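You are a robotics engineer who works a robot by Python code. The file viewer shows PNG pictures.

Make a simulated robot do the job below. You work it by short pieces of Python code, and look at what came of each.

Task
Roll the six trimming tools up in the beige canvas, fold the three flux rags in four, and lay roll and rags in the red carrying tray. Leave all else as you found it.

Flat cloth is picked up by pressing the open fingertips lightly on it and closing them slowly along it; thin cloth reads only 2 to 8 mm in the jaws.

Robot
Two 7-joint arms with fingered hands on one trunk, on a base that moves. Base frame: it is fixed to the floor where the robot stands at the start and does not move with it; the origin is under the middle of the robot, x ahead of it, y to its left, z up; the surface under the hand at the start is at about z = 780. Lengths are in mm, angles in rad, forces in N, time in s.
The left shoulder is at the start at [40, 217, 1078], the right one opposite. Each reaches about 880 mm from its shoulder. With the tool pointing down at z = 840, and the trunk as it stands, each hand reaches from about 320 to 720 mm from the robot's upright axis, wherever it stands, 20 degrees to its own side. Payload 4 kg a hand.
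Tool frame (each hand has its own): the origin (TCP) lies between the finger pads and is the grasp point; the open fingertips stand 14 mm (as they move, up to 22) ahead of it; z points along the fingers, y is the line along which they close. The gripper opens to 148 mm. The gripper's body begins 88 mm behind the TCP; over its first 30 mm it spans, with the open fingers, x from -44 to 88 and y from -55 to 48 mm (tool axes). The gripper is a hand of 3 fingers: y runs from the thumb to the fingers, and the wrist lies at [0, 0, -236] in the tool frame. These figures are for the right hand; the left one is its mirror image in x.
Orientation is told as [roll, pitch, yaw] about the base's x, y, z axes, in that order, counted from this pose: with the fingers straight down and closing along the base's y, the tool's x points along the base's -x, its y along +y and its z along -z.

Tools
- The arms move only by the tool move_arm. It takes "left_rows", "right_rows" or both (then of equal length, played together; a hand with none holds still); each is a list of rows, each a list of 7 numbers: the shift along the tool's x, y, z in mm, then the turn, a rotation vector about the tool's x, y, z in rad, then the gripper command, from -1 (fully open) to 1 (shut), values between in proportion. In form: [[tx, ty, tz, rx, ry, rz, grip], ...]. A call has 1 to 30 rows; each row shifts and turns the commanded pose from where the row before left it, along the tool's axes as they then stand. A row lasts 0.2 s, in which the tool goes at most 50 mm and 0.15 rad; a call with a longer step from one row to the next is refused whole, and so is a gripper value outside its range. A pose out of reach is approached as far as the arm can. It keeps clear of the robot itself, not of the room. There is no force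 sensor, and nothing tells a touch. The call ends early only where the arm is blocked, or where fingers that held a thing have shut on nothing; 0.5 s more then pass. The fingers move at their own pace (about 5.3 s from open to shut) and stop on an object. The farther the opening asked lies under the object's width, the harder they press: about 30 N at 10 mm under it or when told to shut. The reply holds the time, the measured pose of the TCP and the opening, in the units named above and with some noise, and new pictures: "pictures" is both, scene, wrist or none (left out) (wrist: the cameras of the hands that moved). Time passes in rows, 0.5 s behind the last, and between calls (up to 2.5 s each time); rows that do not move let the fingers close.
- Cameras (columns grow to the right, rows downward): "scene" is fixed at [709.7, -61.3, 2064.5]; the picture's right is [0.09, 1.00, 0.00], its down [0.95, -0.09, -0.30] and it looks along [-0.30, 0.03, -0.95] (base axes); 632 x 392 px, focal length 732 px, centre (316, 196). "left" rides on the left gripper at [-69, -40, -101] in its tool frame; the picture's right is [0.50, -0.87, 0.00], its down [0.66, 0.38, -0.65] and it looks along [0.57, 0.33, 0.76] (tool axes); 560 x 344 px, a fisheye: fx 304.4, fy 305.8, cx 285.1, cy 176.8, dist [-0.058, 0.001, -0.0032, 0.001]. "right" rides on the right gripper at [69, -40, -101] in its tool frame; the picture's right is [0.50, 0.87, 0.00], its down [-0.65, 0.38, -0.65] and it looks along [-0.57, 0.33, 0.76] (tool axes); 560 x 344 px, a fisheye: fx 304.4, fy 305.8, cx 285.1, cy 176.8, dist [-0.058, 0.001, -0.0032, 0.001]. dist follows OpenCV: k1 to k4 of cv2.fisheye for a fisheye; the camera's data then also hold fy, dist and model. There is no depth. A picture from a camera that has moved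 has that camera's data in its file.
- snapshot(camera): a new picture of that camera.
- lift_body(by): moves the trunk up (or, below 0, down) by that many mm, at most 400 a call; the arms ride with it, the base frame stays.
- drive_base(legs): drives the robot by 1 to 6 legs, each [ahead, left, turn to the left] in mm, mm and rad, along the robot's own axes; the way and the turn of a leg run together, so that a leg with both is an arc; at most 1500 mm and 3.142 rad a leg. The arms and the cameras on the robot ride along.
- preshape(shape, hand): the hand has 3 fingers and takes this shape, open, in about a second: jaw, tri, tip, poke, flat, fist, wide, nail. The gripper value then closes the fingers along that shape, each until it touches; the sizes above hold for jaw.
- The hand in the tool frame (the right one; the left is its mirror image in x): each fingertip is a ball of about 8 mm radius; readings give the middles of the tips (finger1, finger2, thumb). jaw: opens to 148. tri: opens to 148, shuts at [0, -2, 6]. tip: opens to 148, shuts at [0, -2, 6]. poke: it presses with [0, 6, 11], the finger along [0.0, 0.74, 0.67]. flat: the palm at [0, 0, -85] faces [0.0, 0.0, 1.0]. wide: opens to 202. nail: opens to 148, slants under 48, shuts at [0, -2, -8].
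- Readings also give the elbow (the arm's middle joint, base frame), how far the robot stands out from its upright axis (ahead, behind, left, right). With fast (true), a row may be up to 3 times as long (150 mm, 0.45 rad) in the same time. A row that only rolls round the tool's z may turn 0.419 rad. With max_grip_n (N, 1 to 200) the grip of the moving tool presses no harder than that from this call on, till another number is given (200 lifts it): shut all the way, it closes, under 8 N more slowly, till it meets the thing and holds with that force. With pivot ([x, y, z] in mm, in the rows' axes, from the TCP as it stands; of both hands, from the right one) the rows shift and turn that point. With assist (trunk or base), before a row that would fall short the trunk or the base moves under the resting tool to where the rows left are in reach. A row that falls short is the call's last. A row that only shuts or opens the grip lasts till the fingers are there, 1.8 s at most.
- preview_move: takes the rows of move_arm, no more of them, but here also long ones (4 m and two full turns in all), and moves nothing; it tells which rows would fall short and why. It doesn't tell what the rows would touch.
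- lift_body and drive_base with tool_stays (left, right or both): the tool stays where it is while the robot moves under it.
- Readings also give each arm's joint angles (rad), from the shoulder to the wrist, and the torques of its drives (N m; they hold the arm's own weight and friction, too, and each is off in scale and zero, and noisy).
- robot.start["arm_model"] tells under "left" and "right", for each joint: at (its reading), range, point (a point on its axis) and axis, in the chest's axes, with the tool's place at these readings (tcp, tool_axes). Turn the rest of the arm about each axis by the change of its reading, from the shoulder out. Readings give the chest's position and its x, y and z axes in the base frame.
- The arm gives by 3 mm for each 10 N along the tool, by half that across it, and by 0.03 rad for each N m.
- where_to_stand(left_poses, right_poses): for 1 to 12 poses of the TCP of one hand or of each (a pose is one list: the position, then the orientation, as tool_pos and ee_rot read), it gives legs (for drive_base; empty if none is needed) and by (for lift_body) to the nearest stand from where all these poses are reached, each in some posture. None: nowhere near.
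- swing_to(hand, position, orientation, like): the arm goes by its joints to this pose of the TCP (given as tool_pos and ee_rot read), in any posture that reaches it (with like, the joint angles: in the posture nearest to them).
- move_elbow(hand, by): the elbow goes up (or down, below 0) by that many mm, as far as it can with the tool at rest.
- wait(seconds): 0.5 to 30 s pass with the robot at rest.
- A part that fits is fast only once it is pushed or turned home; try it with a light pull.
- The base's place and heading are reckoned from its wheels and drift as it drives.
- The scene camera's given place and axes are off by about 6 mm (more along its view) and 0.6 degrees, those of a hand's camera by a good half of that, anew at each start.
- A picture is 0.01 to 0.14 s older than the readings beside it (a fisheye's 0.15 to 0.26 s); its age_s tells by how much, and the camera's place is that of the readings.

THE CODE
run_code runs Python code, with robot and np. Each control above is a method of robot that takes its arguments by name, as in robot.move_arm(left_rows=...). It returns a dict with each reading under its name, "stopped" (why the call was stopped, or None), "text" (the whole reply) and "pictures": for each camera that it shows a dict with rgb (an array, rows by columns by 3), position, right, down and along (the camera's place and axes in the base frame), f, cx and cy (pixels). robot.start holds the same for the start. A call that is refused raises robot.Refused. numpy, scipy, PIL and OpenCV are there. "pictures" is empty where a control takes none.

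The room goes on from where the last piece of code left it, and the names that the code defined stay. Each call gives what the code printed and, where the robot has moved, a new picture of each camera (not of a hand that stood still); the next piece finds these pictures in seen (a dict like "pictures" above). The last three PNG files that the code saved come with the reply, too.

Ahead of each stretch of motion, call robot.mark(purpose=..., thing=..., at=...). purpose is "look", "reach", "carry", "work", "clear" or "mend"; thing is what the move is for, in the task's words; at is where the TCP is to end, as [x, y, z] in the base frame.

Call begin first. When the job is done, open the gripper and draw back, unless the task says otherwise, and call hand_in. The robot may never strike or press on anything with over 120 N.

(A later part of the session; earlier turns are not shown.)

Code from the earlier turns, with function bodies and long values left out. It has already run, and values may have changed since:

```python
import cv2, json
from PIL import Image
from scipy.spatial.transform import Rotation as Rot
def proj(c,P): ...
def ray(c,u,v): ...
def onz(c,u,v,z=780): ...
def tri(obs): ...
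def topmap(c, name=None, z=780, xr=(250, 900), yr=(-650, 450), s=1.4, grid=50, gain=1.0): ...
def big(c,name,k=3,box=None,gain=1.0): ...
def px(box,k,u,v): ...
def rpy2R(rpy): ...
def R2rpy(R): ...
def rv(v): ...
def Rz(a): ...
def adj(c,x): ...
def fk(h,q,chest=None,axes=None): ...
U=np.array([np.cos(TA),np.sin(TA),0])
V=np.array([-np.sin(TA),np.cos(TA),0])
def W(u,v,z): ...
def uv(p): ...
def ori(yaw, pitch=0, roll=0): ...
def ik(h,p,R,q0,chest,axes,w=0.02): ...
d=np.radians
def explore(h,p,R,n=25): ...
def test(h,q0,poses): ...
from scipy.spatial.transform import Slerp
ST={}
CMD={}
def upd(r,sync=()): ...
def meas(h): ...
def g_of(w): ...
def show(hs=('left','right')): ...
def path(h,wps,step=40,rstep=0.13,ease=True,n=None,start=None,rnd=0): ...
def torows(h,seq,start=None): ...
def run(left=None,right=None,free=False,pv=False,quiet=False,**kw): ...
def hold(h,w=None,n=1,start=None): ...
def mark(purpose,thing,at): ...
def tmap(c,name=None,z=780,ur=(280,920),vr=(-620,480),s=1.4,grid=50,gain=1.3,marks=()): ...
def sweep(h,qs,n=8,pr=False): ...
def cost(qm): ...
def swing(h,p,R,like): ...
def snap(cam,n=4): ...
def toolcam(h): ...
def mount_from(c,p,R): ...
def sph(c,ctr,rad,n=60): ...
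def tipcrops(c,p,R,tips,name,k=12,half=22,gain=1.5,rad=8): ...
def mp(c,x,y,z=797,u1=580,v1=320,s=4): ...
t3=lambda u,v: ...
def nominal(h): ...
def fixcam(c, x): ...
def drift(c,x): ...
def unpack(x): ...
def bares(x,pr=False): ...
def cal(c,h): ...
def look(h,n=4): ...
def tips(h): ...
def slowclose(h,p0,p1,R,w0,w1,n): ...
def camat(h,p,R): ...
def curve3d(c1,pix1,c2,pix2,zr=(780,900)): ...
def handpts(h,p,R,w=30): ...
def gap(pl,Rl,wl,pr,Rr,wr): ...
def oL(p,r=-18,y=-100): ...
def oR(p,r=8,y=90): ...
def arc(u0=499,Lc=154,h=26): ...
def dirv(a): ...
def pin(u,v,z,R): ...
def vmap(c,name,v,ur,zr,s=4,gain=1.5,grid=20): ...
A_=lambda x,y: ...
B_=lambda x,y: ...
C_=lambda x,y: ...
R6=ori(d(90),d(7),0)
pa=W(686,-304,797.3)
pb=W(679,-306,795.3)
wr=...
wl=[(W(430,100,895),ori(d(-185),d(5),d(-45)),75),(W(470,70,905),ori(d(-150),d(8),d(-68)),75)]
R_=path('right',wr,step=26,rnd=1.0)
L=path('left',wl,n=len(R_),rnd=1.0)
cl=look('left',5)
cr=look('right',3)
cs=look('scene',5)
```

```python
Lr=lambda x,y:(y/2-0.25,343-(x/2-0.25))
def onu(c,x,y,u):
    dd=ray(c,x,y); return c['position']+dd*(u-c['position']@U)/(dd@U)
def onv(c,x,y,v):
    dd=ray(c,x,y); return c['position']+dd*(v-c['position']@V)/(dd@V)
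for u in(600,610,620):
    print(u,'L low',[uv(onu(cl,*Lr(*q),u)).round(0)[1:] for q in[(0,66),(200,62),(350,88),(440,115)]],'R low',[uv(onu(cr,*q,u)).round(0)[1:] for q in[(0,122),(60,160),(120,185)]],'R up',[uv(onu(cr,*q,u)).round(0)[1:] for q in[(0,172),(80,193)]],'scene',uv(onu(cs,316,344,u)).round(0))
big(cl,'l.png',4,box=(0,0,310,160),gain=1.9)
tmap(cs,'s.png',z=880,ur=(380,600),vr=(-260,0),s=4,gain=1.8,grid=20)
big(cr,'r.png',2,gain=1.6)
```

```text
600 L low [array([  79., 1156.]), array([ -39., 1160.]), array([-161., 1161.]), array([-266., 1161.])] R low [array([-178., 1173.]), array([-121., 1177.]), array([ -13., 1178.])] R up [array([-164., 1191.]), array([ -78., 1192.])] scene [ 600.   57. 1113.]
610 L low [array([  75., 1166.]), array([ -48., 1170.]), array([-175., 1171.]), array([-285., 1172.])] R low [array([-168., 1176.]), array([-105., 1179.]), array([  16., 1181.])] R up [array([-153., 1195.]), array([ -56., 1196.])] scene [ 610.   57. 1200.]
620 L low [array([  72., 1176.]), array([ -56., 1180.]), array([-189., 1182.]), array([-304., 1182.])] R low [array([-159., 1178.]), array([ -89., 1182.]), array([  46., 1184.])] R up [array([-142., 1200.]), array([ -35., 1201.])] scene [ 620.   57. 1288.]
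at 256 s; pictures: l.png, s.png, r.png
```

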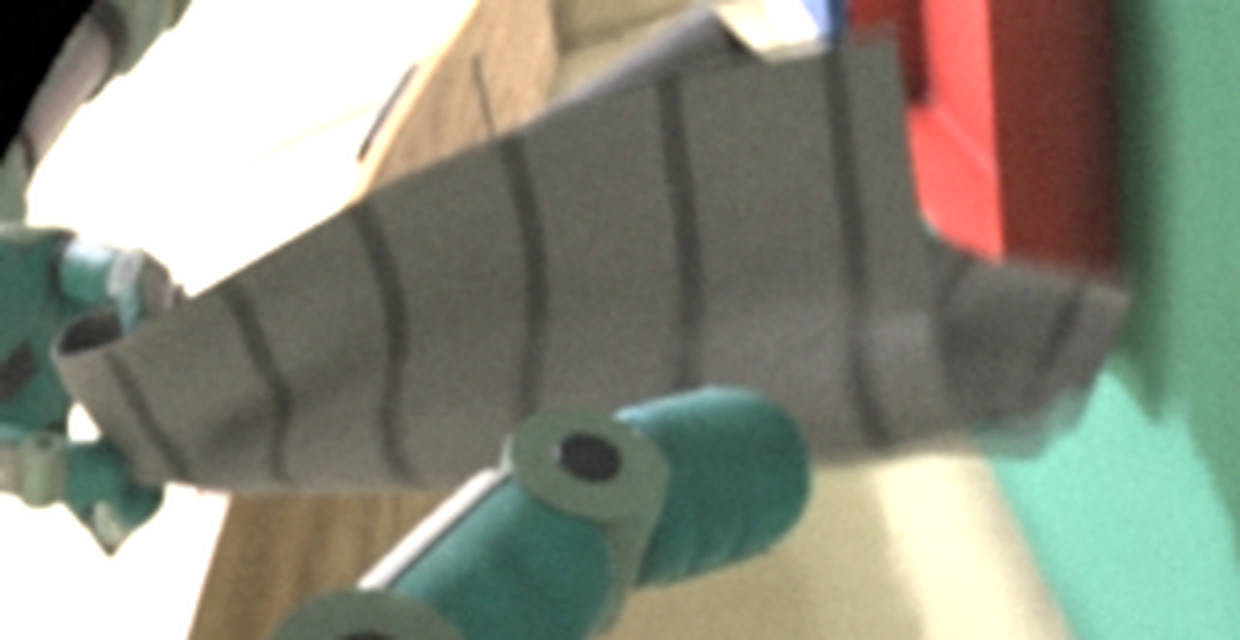

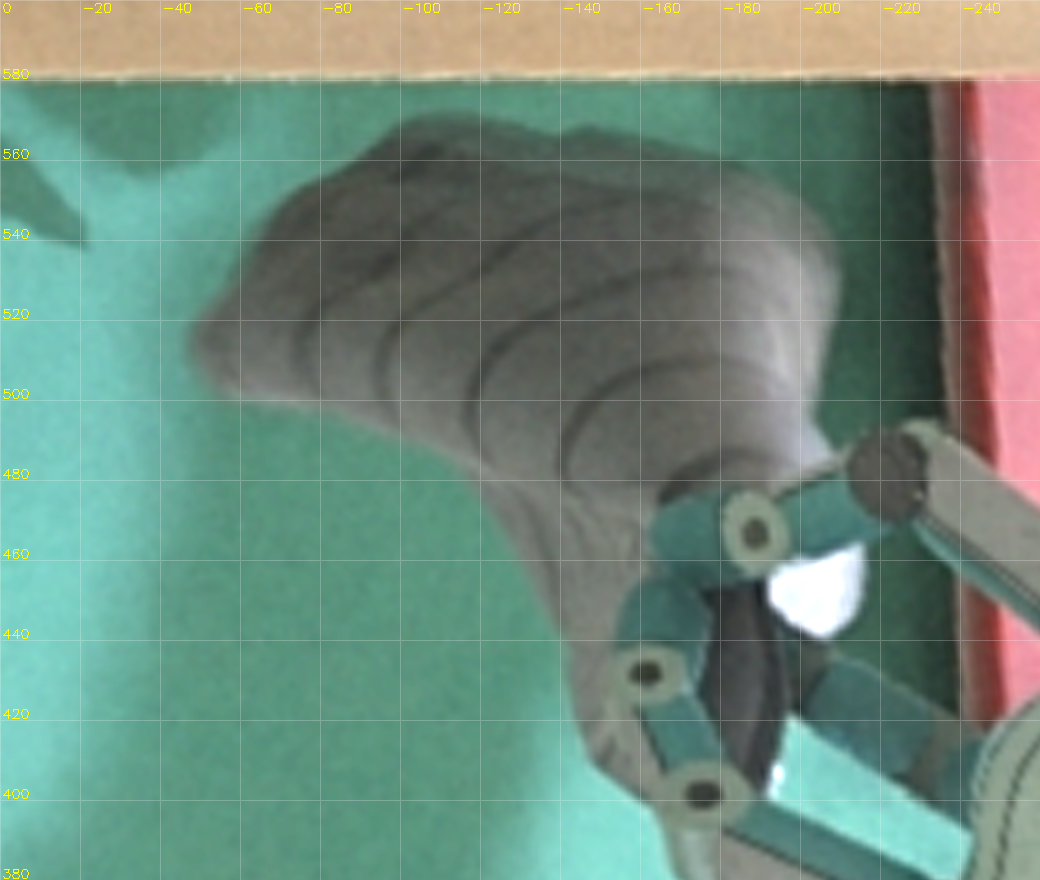

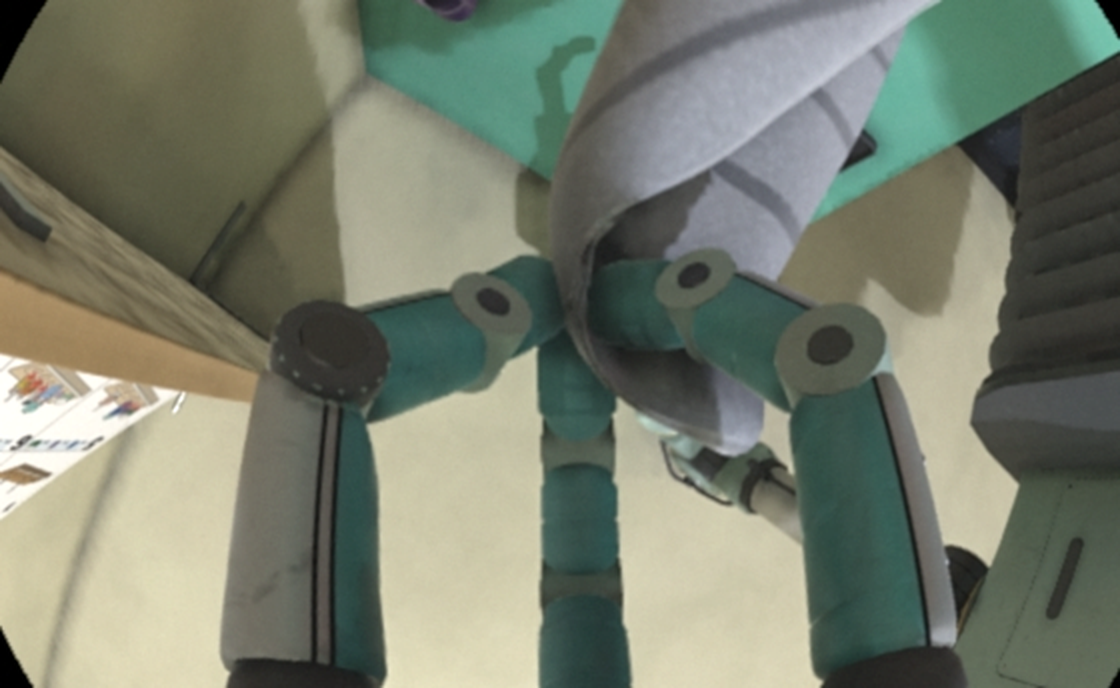

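```python
def draw(c,pts,name,k=4,box=None,gain=1.6):
    a=np.clip(c['rgb']*gain,0,255).astype(np.uint8); box=box or (0,0,a.shape[1],a.shape[0])
    im=np.array(Image.fromarray(a).crop(box).resize((int((box[2]-box[0])*k),int((box[3]-box[1])*k)),Image.LANCZOS))
    for i,P in enumerate(pts):
        lab=str(i)
        if isinstance(P,tuple): lab,P=P
        q=proj(c,P); x,y=int((q[0]+.5-box[0])*k),int((q[1]+.5-box[1])*k)
        cv2.circle(im,(x,y),3,(255,0,255),-1); cv2.putText(im,lab,(x+4,y-4),0,0.45,(255,255,0),1)
    Image.fromarray(im).save(name)
P4=[(str(v),onv(cl,223.4,5.9,v)) for v in range(-40,-200,-20)]
P2=[('b'+str(v),onv(cl,177,2,v)) for v in range(-120,-240,-30)]
for n,p in P4+P2: print(n,uv(p).round(0))
draw(cs,P4+P2,'s.png',7,(130,205,270,345),1.8)
```

```text
-40 [431. -40. 900.]
-60 [437. -60. 897.]
-80 [442. -80. 893.]
-100 [ 448. -100.  890.]
-120 [ 454. -120.  886.]
-140 [ 459. -140.  883.]
-160 [ 465. -160.  879.]
-180 [ 470. -180.  876.]
b-120 [ 440. -120.  927.]
b-150 [ 447. -150.  927.]
b-180 [ 454. -180.  926.]
b-210 [ 461. -210.  925.]
at 256 s; pictures: s.png
```

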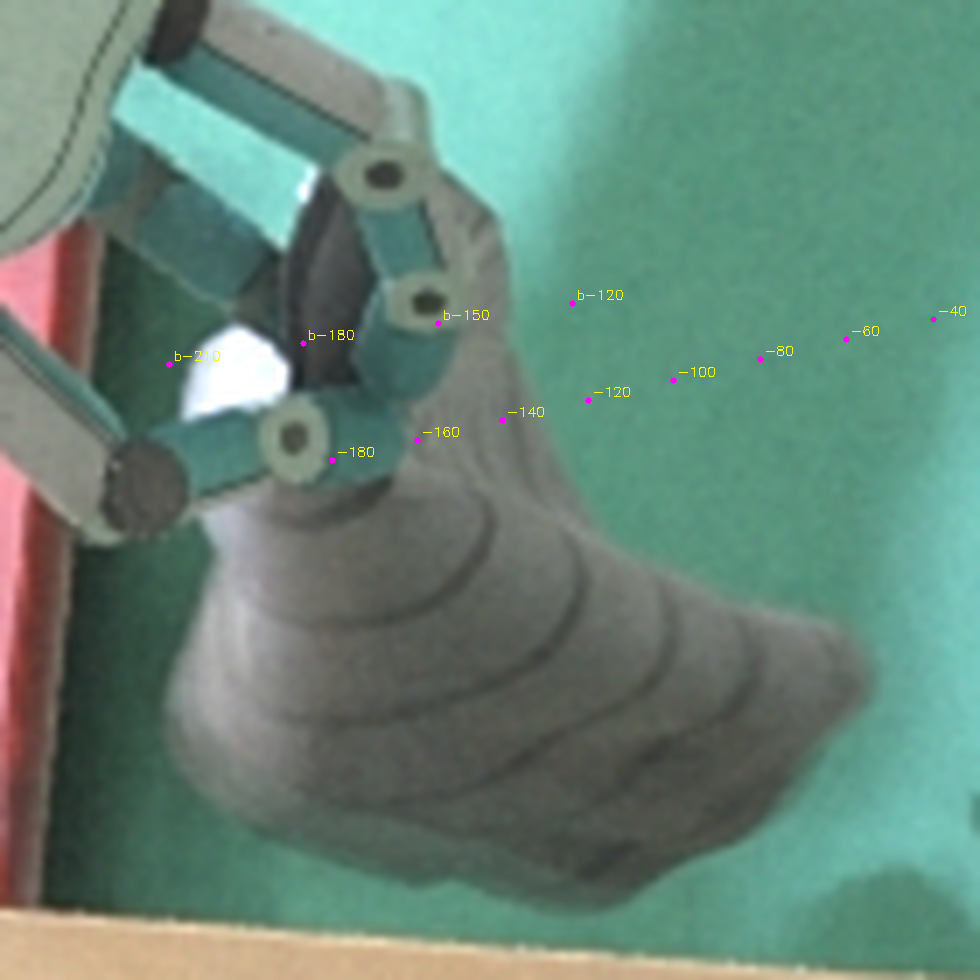

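```python
Rr0=CMD['right'][1]; Rr1=Rz(d(-75))@Rr0
pr=W(505,-130,1124)
Rl=ori(d(-150),d(21),d(-68)); pl=W(497,-95,899)-Rl[:,2]*135
print(uv(pl))
test('right',ST['right_joint angles'],[('a',pr,Rz(d(-40))@Rr0),('b',pr,Rr1)])
test('left',ST['left_joint angles'],[('a',pl,Rl),('b',W(490,-95,899),Rl)])
R_=path('right',[(pr,Rr1)],rstep=0.12); L=path('left',[(pl,Rl,70)],n=len(R_))
r=run(left=L,right=R_,pv=True)
```

```text
[448.62032681  21.85609428 946.21292674]
a                      [ 1.99  0.55 -1.36  2.03 -2.23  1.67  1.86] err 0.0 0.0 elbow [ 335. -477. 1222.] wrist [ 360. -207. 1293.]
b                      [ 2.17  0.3  -1.56  1.94 -2.42  2.06  2.33] err 0.0 0.0 elbow [ 335. -390. 1286.] wrist [ 342. -110. 1293.]
a                      [ 1.07  1.17 -1.15  2.24  1.85 -0.53  0.17] err 0.1 0.001 elbow [ 196.  448. 1012.] wrist [ 364.  226. 1029.]
b                      [ 0.95  0.76 -1.1   2.11  1.33 -0.68  0.6 ] err 0.0 0.0 elbow [282. 354. 929.] wrist [406. 109. 981.]
12 rows; every row is in reach
left fingertips at the last pose, as now bent (base frame): [[425.0, -76.0, 977.0], [494.0, -49.0, 950.0], [430.0, -47.0, 904.0]]
right fingertips at the last pose, as now bent (base frame): [[474.0, -209.0, 1116.0], [485.0, -209.0, 1127.0], [480.0, -223.0, 1122.0]]
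at 257 s; pictures: scene
```

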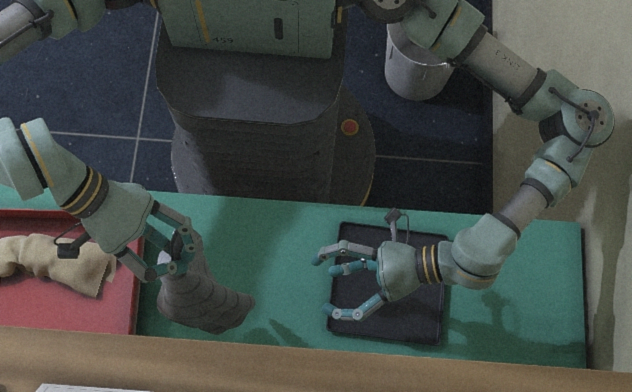

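```python
mark('reach','second corner of the grey flux rag',W(490,-95,899))
pl=W(497,-95,899)-Rl[:,2]*120
L=path('left',[(pl,Rl,70)],n=len(R_))
r=run(left=L,right=R_)
def side(c,name,k=2,gain=1.6,rot=-1,box=None):
    a=np.rot90(np.clip(c['rgb']*gain,0,255).astype(np.uint8),rot); im=Image.fromarray(a)
    if box: im=im.crop(box)
    im.resize((int(im.width*k),int(im.height*k)),Image.LANCZOS).save(name)
cl=look('left',5); cr=look('right',3); cs=look('scene',5)
side(cl,'l.png'); big(cs,'s.png',6,box=(120,190,300,350),gain=1.7)
```

```text
left uvz [456.1   8.3 940.2] meas-cmd [ 2.1 -0.6 -0.8] drot [ 0.001  0.006 -0.002] w 70.4 q [ 1.26  1.15 -1.4   2.24  1.77 -0.42  0.21] elbow [ 212.  443. 1034.]
right uvz [ 505.9 -131.1 1122.6] meas-cmd [ 0.9 -1.1 -1.4] drot [-0.002 -0.    -0.001] w 17.1 q [ 2.21  0.3  -1.6   1.96 -2.38  2.01  2.36] elbow [ 327. -392. 1295.]
t 260.1 stopped None chest [   4.  -92. 1082.]
at 261 s; pictures: scene, right, left, l.png, s.png
```

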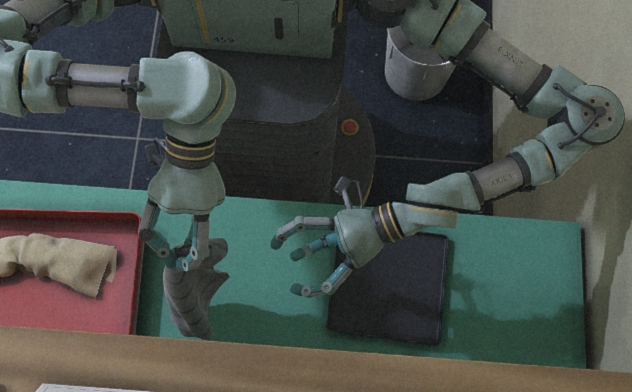

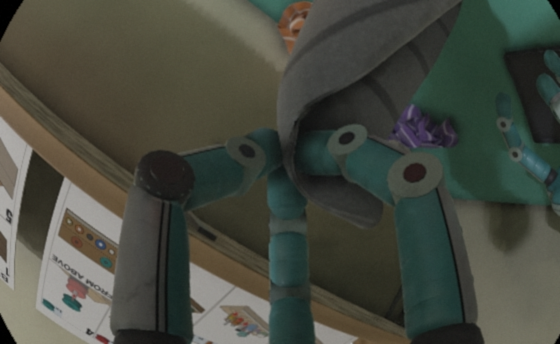

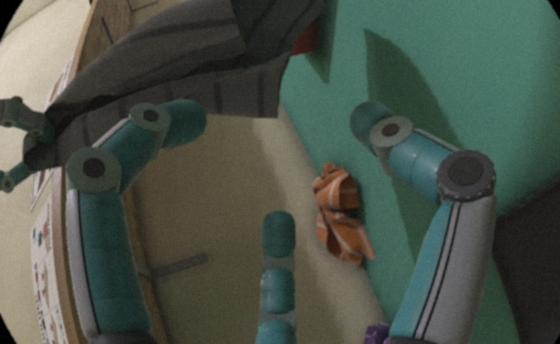

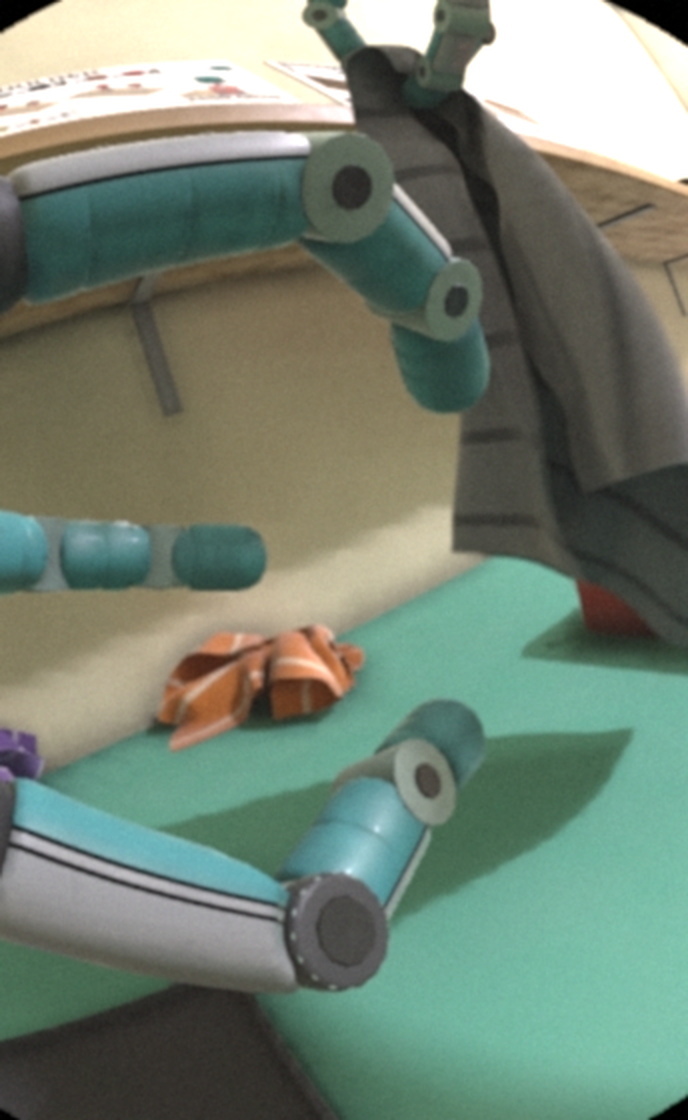

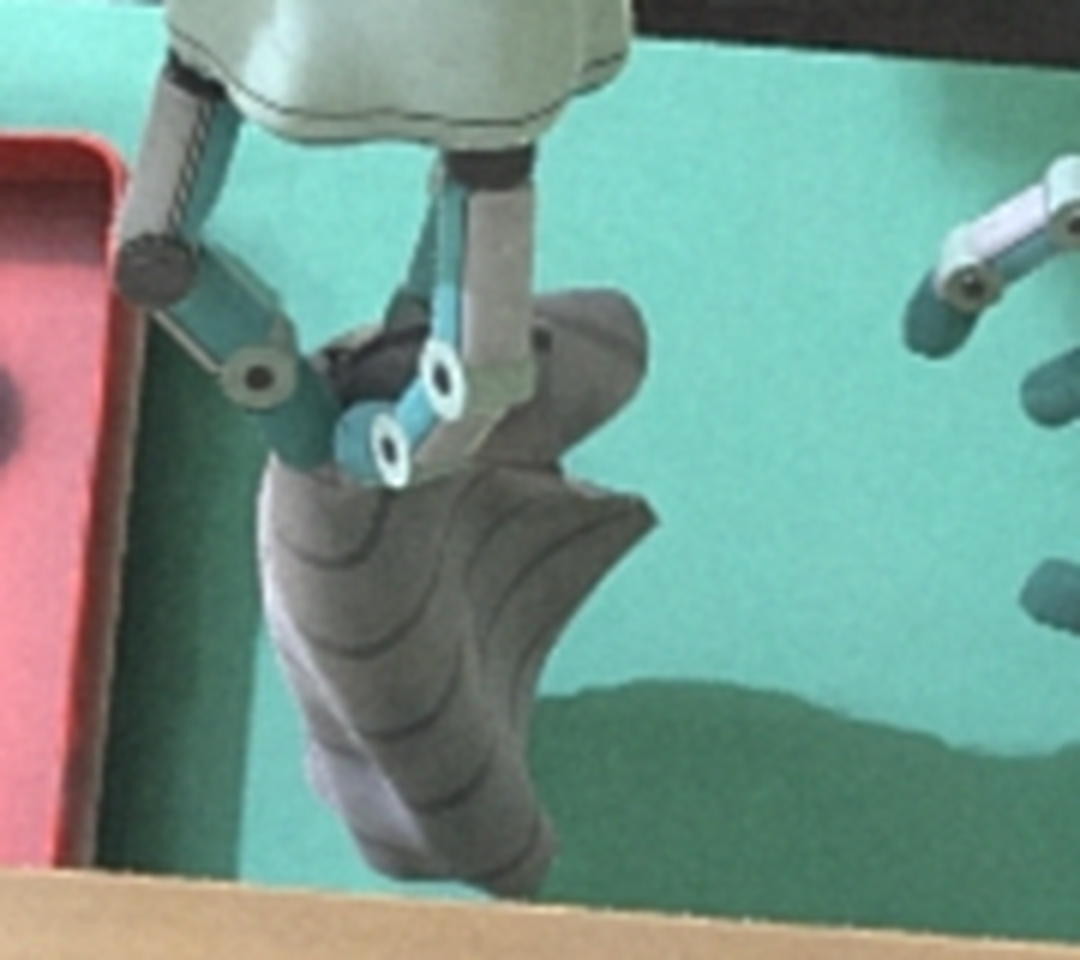

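```python
S_=lambda x,y:(120+x/6-0.42,190+y/6-0.42)
p,e=tri([(cl,*Lr(453,550)),(cs,*S_(657,520))]); print(uv(p).round(1),e)
C4=p
print(curve3d(cl,[Lr(*q) for q in[(453,550),(490,553),(530,561),(565,575)]],cs,[S_(*q) for q in[(657,520),(610,565),(560,630),(535,690),(530,770),(552,830)]],(800,960)).round(1))
print(curve3d(cl,[Lr(*q) for q in[(454,520),(457,470),(460,420)]],cs,[S_(*q) for q in[(657,520),(640,497),(590,485),(560,470)]],(800,1000)).round(1))
print(uv(onv(cl,*Lr(580,490),-150)),uv(onv(cl,*Lr(580,490),-100)))
```

```text
[494.3 -72.  921.6] [18.735092497320572, 18.735092497320565]
[[ 5.662e+02 -1.054e+02  9.010e+02  2.700e+00]
 [ 5.511e+02 -1.141e+02  8.960e+02  4.000e-01]
 [ 5.305e+02 -1.179e+02  8.905e+02  4.000e-01]
 [ 5.097e+02 -1.157e+02  8.850e+02  2.000e-01]]
[[505.1 -61.5 927.   20.5]
 [503.  -67.8 943.   14.7]
 [515.3 -87.6 959.   16.7]]
[ 517.69454649 -150.          912.98231301] [ 478.12958263 -100.          923.97113902]
at 261 s; pictures: none, as the robot has not moved
```

```python
cl=look('left',6); cs=look('scene',6)
Ps=[(str(z),onz(cs,*S_(657,520),z)) for z in range(840,960,20)]
for n,p in Ps: print(n,uv(p).round(0))
draw(cl,Ps,'l.png',4,(30,0,330,200),2.6)
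big(cs,'s.png',6,box=(120,190,300,350),gain=1.7); print(robot.snapshot(camera='left').get('clock'))
```

```text
840 [467. -98. 840.]
860 [471. -95. 860.]
880 [475. -93. 880.]
900 [479. -90. 900.]
920 [483. -88. 920.]
940 [486. -85. 940.]
None
at 261 s; pictures: l.png, s.png
```

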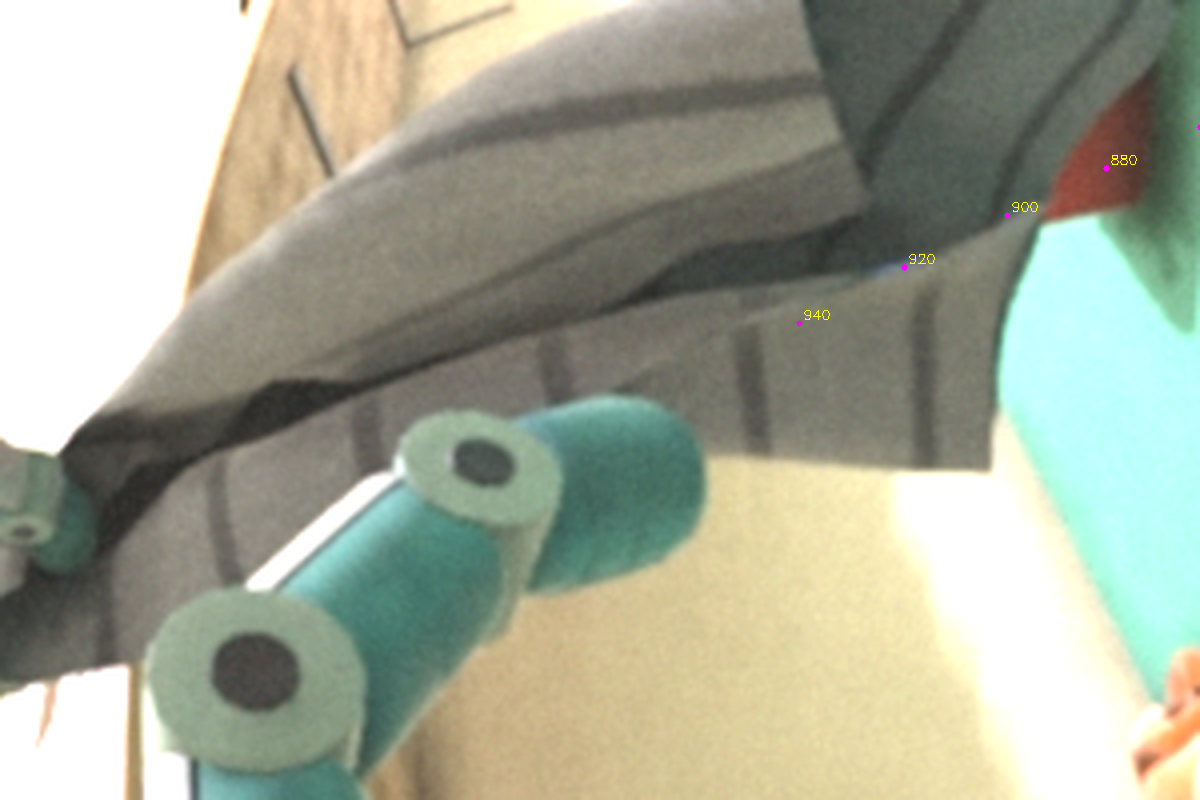

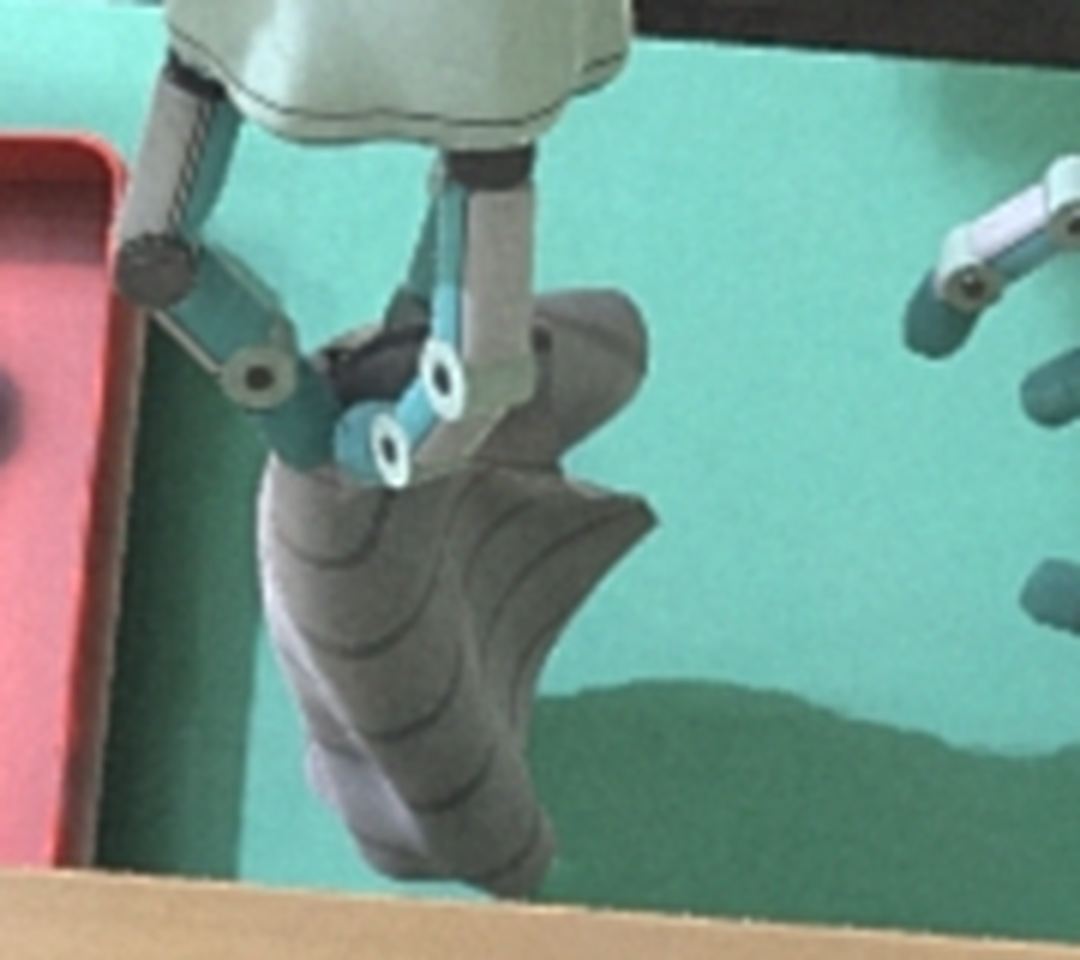

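```python
cl_a=cl
tgt=W(487,-103,909); zl=Rl[:,2]; far=dirv(23)
pm=tgt-zl*48-far*6
r=run(left=path('left',[(pm,Rl,60)],step=18))
cl=look('left',6); cs=look('scene',4)
draw(cl,[('c',W(477,-91,894)),('t',tgt)]+[(str(v),onv(cl_a,30+865/4-.4,210/4-.4,v)) for v in(-100,-120,-140,-160)],'l.png',3,(30,0,430,260),2.6)
big(cs,'s.png',6,box=(120,190,300,350),gain=1.7)
```

```text
left uvz [466.3 -64.1 925.3] meas-cmd [ 2.1 -0.3 -0.5] drot [-0.     0.005 -0.001] w 58.9 q [ 1.19  0.93 -1.36  2.23  1.25 -0.5   0.74] elbow [ 270.  397. 1000.]
t 262.3 stopped None chest [   4.  -93. 1082.]
at 262 s; pictures: scene, left, l.png, s.png
```

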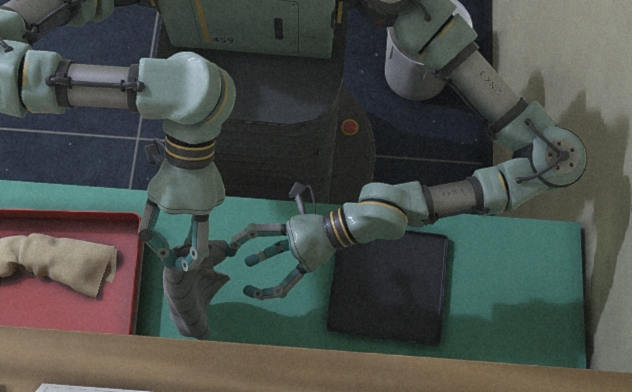

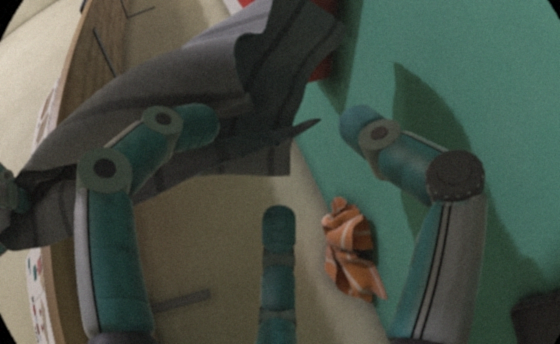

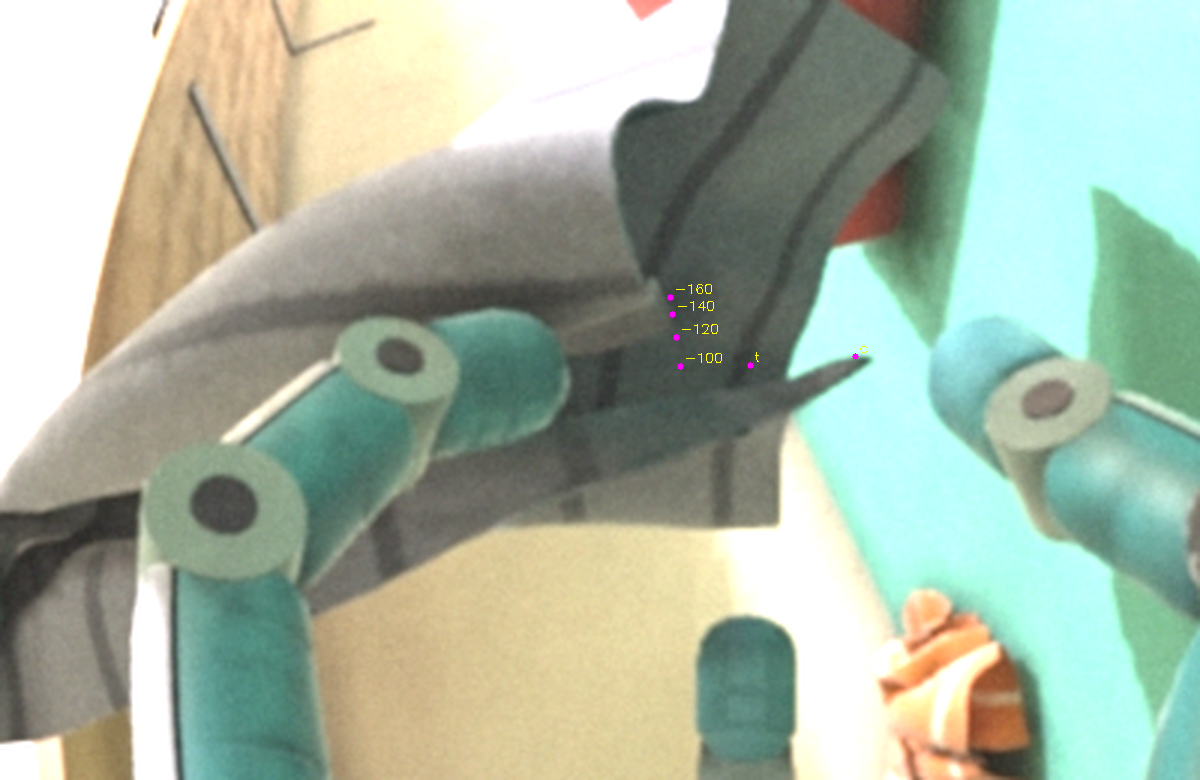

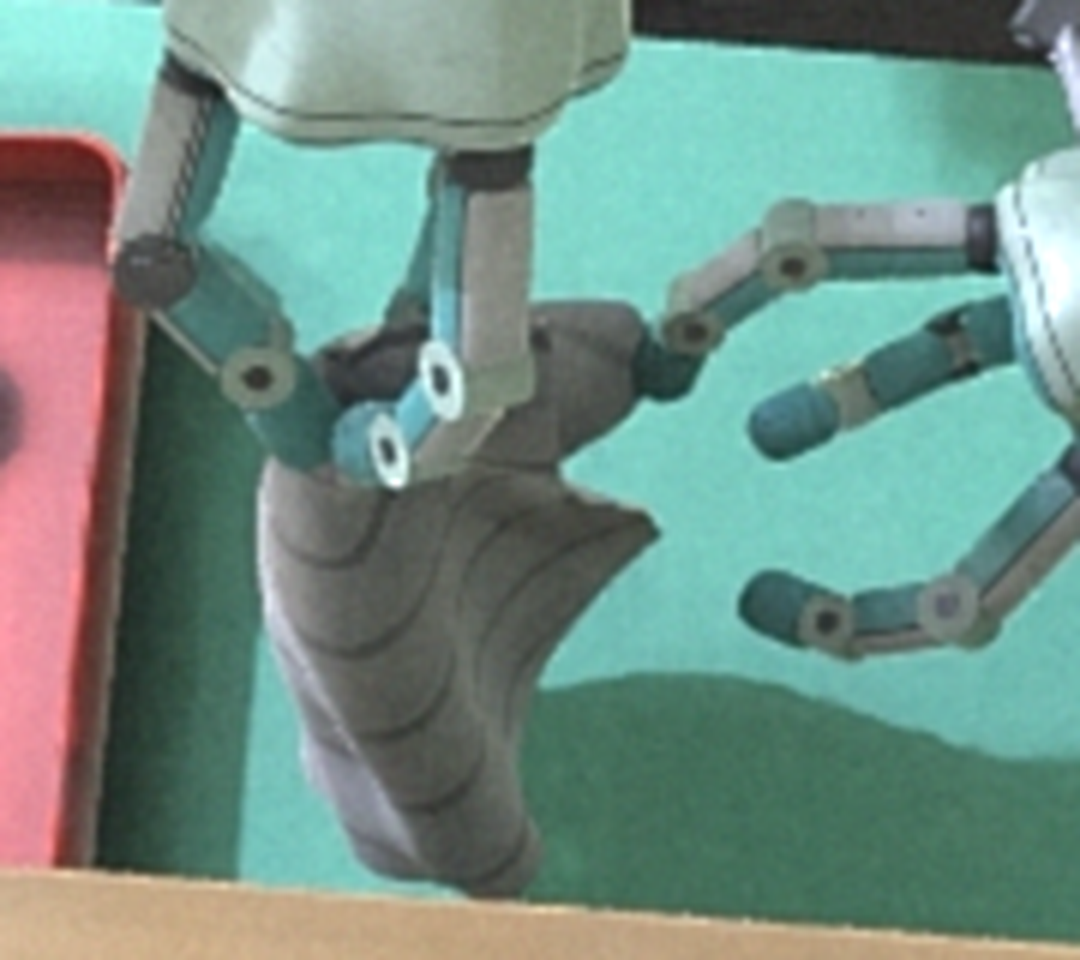

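```python
tgt=W(491,-100,906); pa=tgt-zl*3-far*5-U*1.5; pb=tgt-zl*3-U*1.5
L=path('left',[(pa,Rl,50)],step=14)
L+=slowclose('left',pa,pb,Rl,50,0,9)+[(pb,Rl,1.0)]
r=run(left=L,max_grip_n=20)
print(ST['left_fingertips'])
cl=look('left',4); cs=look('scene',4)
big(cl,'l.png',2,gain=2); big(cs,'s.png',6,box=(120,190,300,350),gain=1.7)
```

```text
left uvz [489.9 -98.4 906. ] meas-cmd [ 1.5 -1.  -1. ] drot [-0.     0.005 -0.001] w 14.8 q [ 1.16  0.8  -1.35  2.13  1.18 -0.52  0.76] elbow [296. 364. 978.]
t 266.7 stopped None chest [   4.  -93. 1082.]
[[-6.7, 2.0, 1.9], [7.8, 2.4, 2.2], [0.2, -8.1, 1.6]]
at 268 s; pictures: scene, left, l.png, s.png
```

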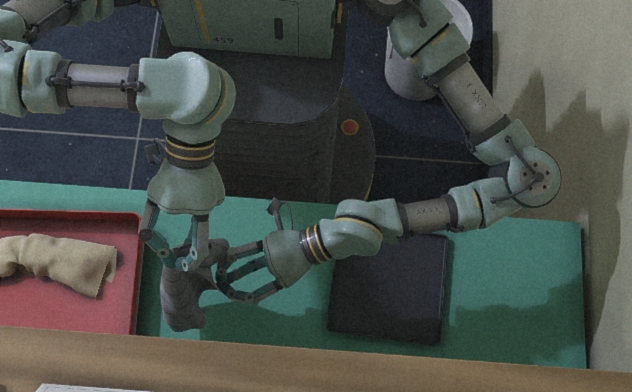

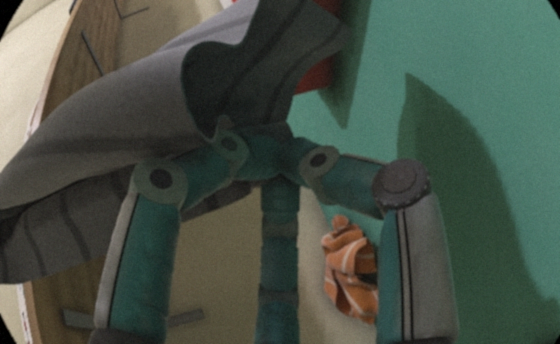

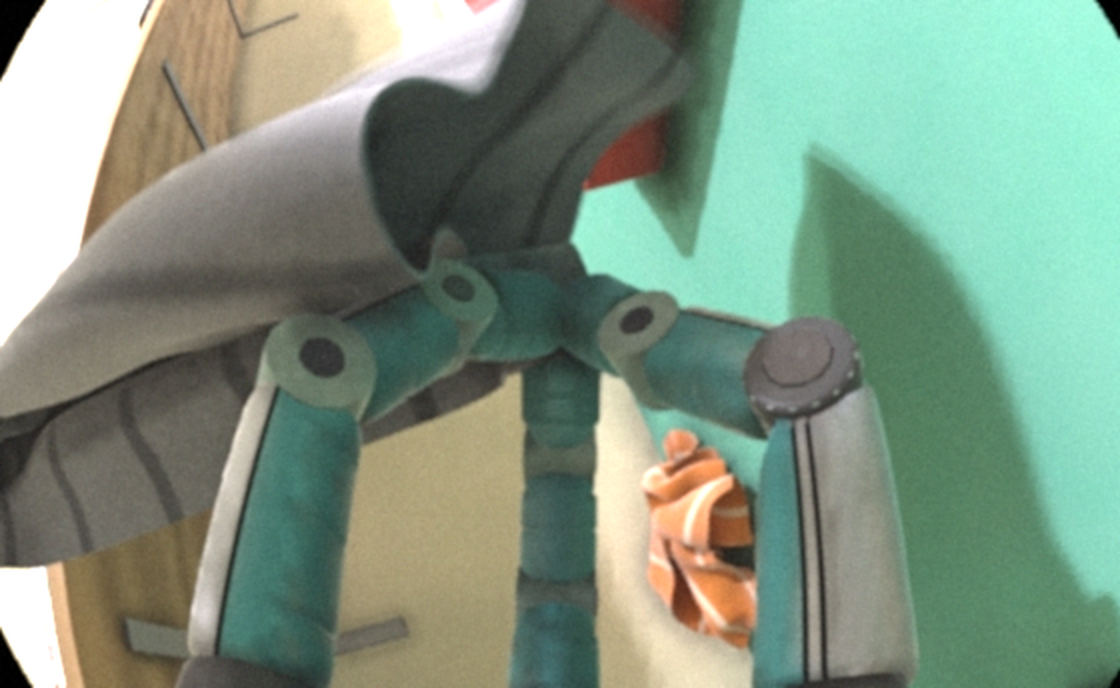

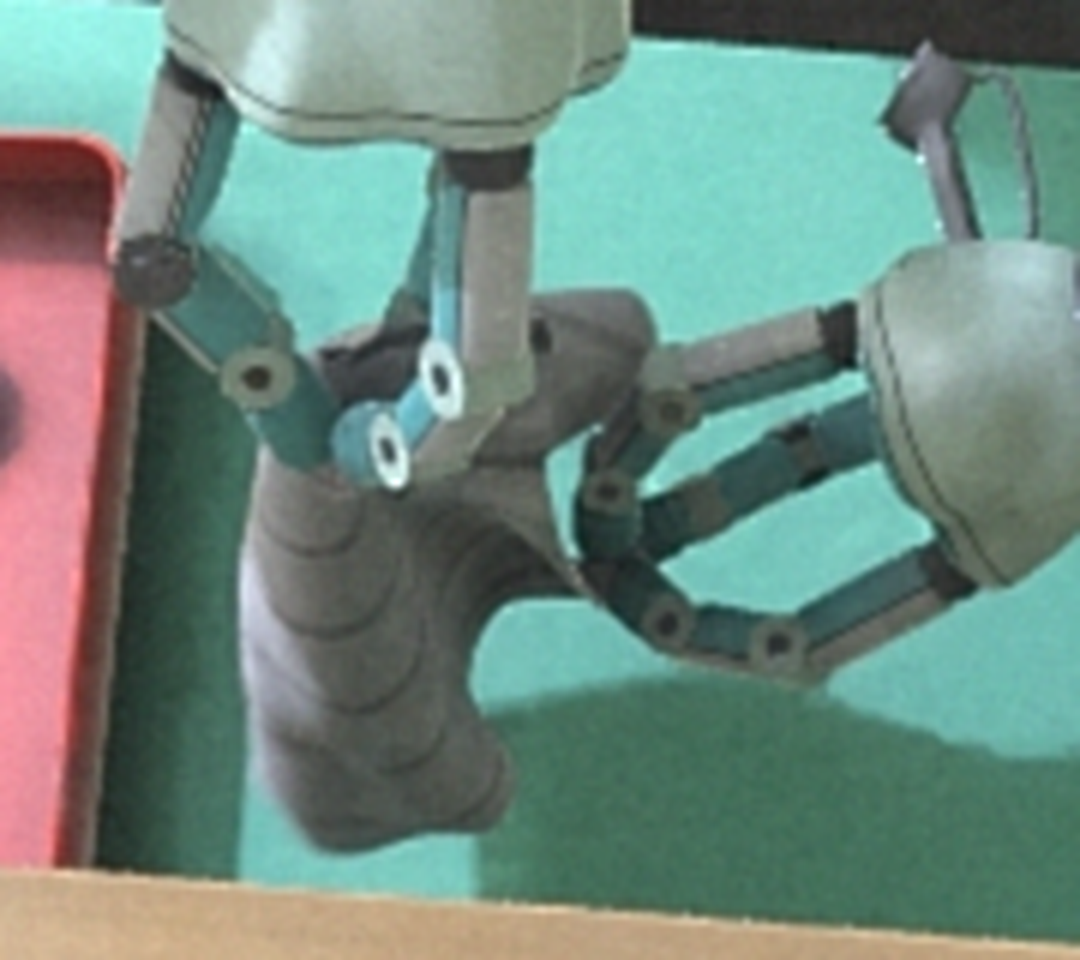

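```python
Rl1=ori(d(-150),d(15),d(-50)); Rr1=ori(d(30),d(20),d(66))
wl=[(W(495,-20,975),ori(d(-150),d(19),d(-62))),(W(500,-15,1060),ori(d(-150),d(17),d(-55))),(W(505,-60,1125),Rl1)]
Rr0=CMD['right'][1]; sl=Slerp([0,1],Rot.from_matrix([Rr0,Rr1]))
wr=[(W(500,-195,1095),sl(0.35).as_matrix()),(W(495,-222,1040),sl(0.7).as_matrix()),(W(490,-215,975),Rr1)]
L=path('left',wl,n=15,rnd=0.8,rstep=1); R_=path('right',wr,n=15,rnd=0.8,rstep=0.3)
print([int(np.linalg.norm(a[0]-b[0])) for a,b in zip(L,R_)],[gap(a[0],a[1],10,b[0],b[1],10)[0] for a,b in zip(L,R_)])
test('right',ST['right_joint angles'],[(str(i),)+w[:2] for i,w in enumerate(wr)])
test('left',ST['left_joint angles'],[(str(i),)+w[:2] for i,w in enumerate(wl)])
r=run(left=L,right=R_,pv=True)
```

```text
[212, 203, 198, 198, 199, 200, 199, 198, 198, 198, 199, 200, 203, 211, 216] [np.float64(139.2), np.float64(133.8), np.float64(135.2), np.float64(142.2), np.float64(150.9), np.float64(155.9), np.float64(157.3), np.float64(157.0), np.float64(158.5), np.float64(159.6), np.float64(160.4), np.float64(161.9), np.float64(164.4), np.float64(170.3), np.float64(174.2)]
0                      [ 1.93  0.73 -1.35  2.16 -2.25  1.67  2.36] err 0.0 0.0 elbow [ 310. -532. 1192.] wrist [ 353. -266. 1265.]
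1                      [ 1.54  1.02 -1.18  2.18 -1.94  1.14  2.24] err 0.0 0.0 elbow [ 255. -607. 1089.] wrist [ 379. -373. 1179.]
2                      [ 1.1   1.07 -1.02  2.08 -1.51  0.77  1.85] err 0.0 0.0 elbow [ 223. -618. 1008.] wrist [ 409. -417. 1065.]
0                      [ 1.31  0.97 -1.23  2.1   1.84 -0.75  0.39] err 0.0 0.0 elbow [ 268.  408. 1033.] wrist [ 418.  177. 1080.]
1                      [ 1.6   0.91 -1.24  1.99  2.12 -1.05  0.49] err 0.0 0.0 elbow [ 290.  393. 1099.] wrist [ 431.  170. 1189.]
2                      [ 1.82  0.72 -1.29  1.83  2.25 -1.22  0.61] err 0.0 0.0 elbow [ 325.  342. 1162.] wrist [ 444.  114. 1271.]
15 rows; every row is in reach
left fingertips at the last pose, as now bent (base frame): [[485.0, -147.0, 1126.0], [499.0, -142.0, 1123.0], [488.0, -139.0, 1117.0]]
right fingertips at the last pose, as now bent (base frame): [[444.0, -287.0, 971.0], [456.0, -292.0, 978.0], [457.0, -296.0, 964.0]]
at 268 s; pictures: scene
```

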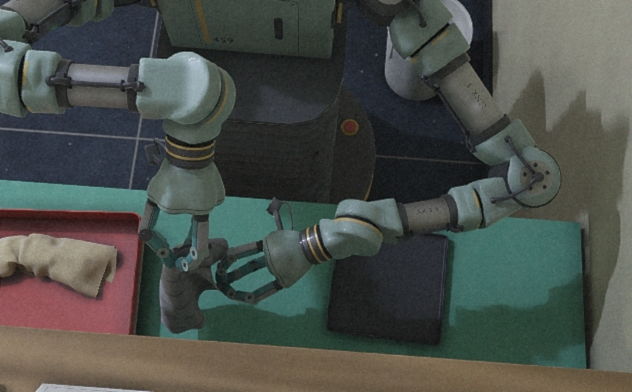

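```python
mark('work','shake out the grey flux rag',wl[-1][0])
r=run(left=L,right=R_)
print(ST['left_fingertips'],ST['right_fingertips'])
cl=look('left',3); cr=look('right',4); cs=look('scene',4)
side(cr,'r.png',rot=1); big(cs,'s.png',5,box=(80,180,320,350),gain=1.7)
```

```text
left uvz [ 507.5  -60.8 1124.9] meas-cmd [ 2.5 -0.8 -0.1] drot [-0.    -0.002  0.003] w 13.9 q [ 1.92  0.74 -1.43  1.84  2.28 -1.11  0.55] elbow [ 312.  347. 1187.]
right uvz [ 490.8 -215.6  974. ] meas-cmd [ 0.8 -0.6 -1. ] drot [ 0.001 -0.003 -0.   ] w 15.1 q [ 1.1   1.07 -1.03  2.09 -1.51  0.76  1.86] elbow [ 221. -619. 1010.]
t 272.6 stopped None chest [   4.  -94. 1084.]
[[-5.9, 1.1, 1.8], [7.8, 2.4, 2.2], [-0.2, -8.0, 2.8]] [[7.8, 2.7, 3.1], [-6.9, 2.0, 1.2], [0.0, -11.2, 4.1]]
at 274 s; pictures: scene, right, left, r.png, s.png
```

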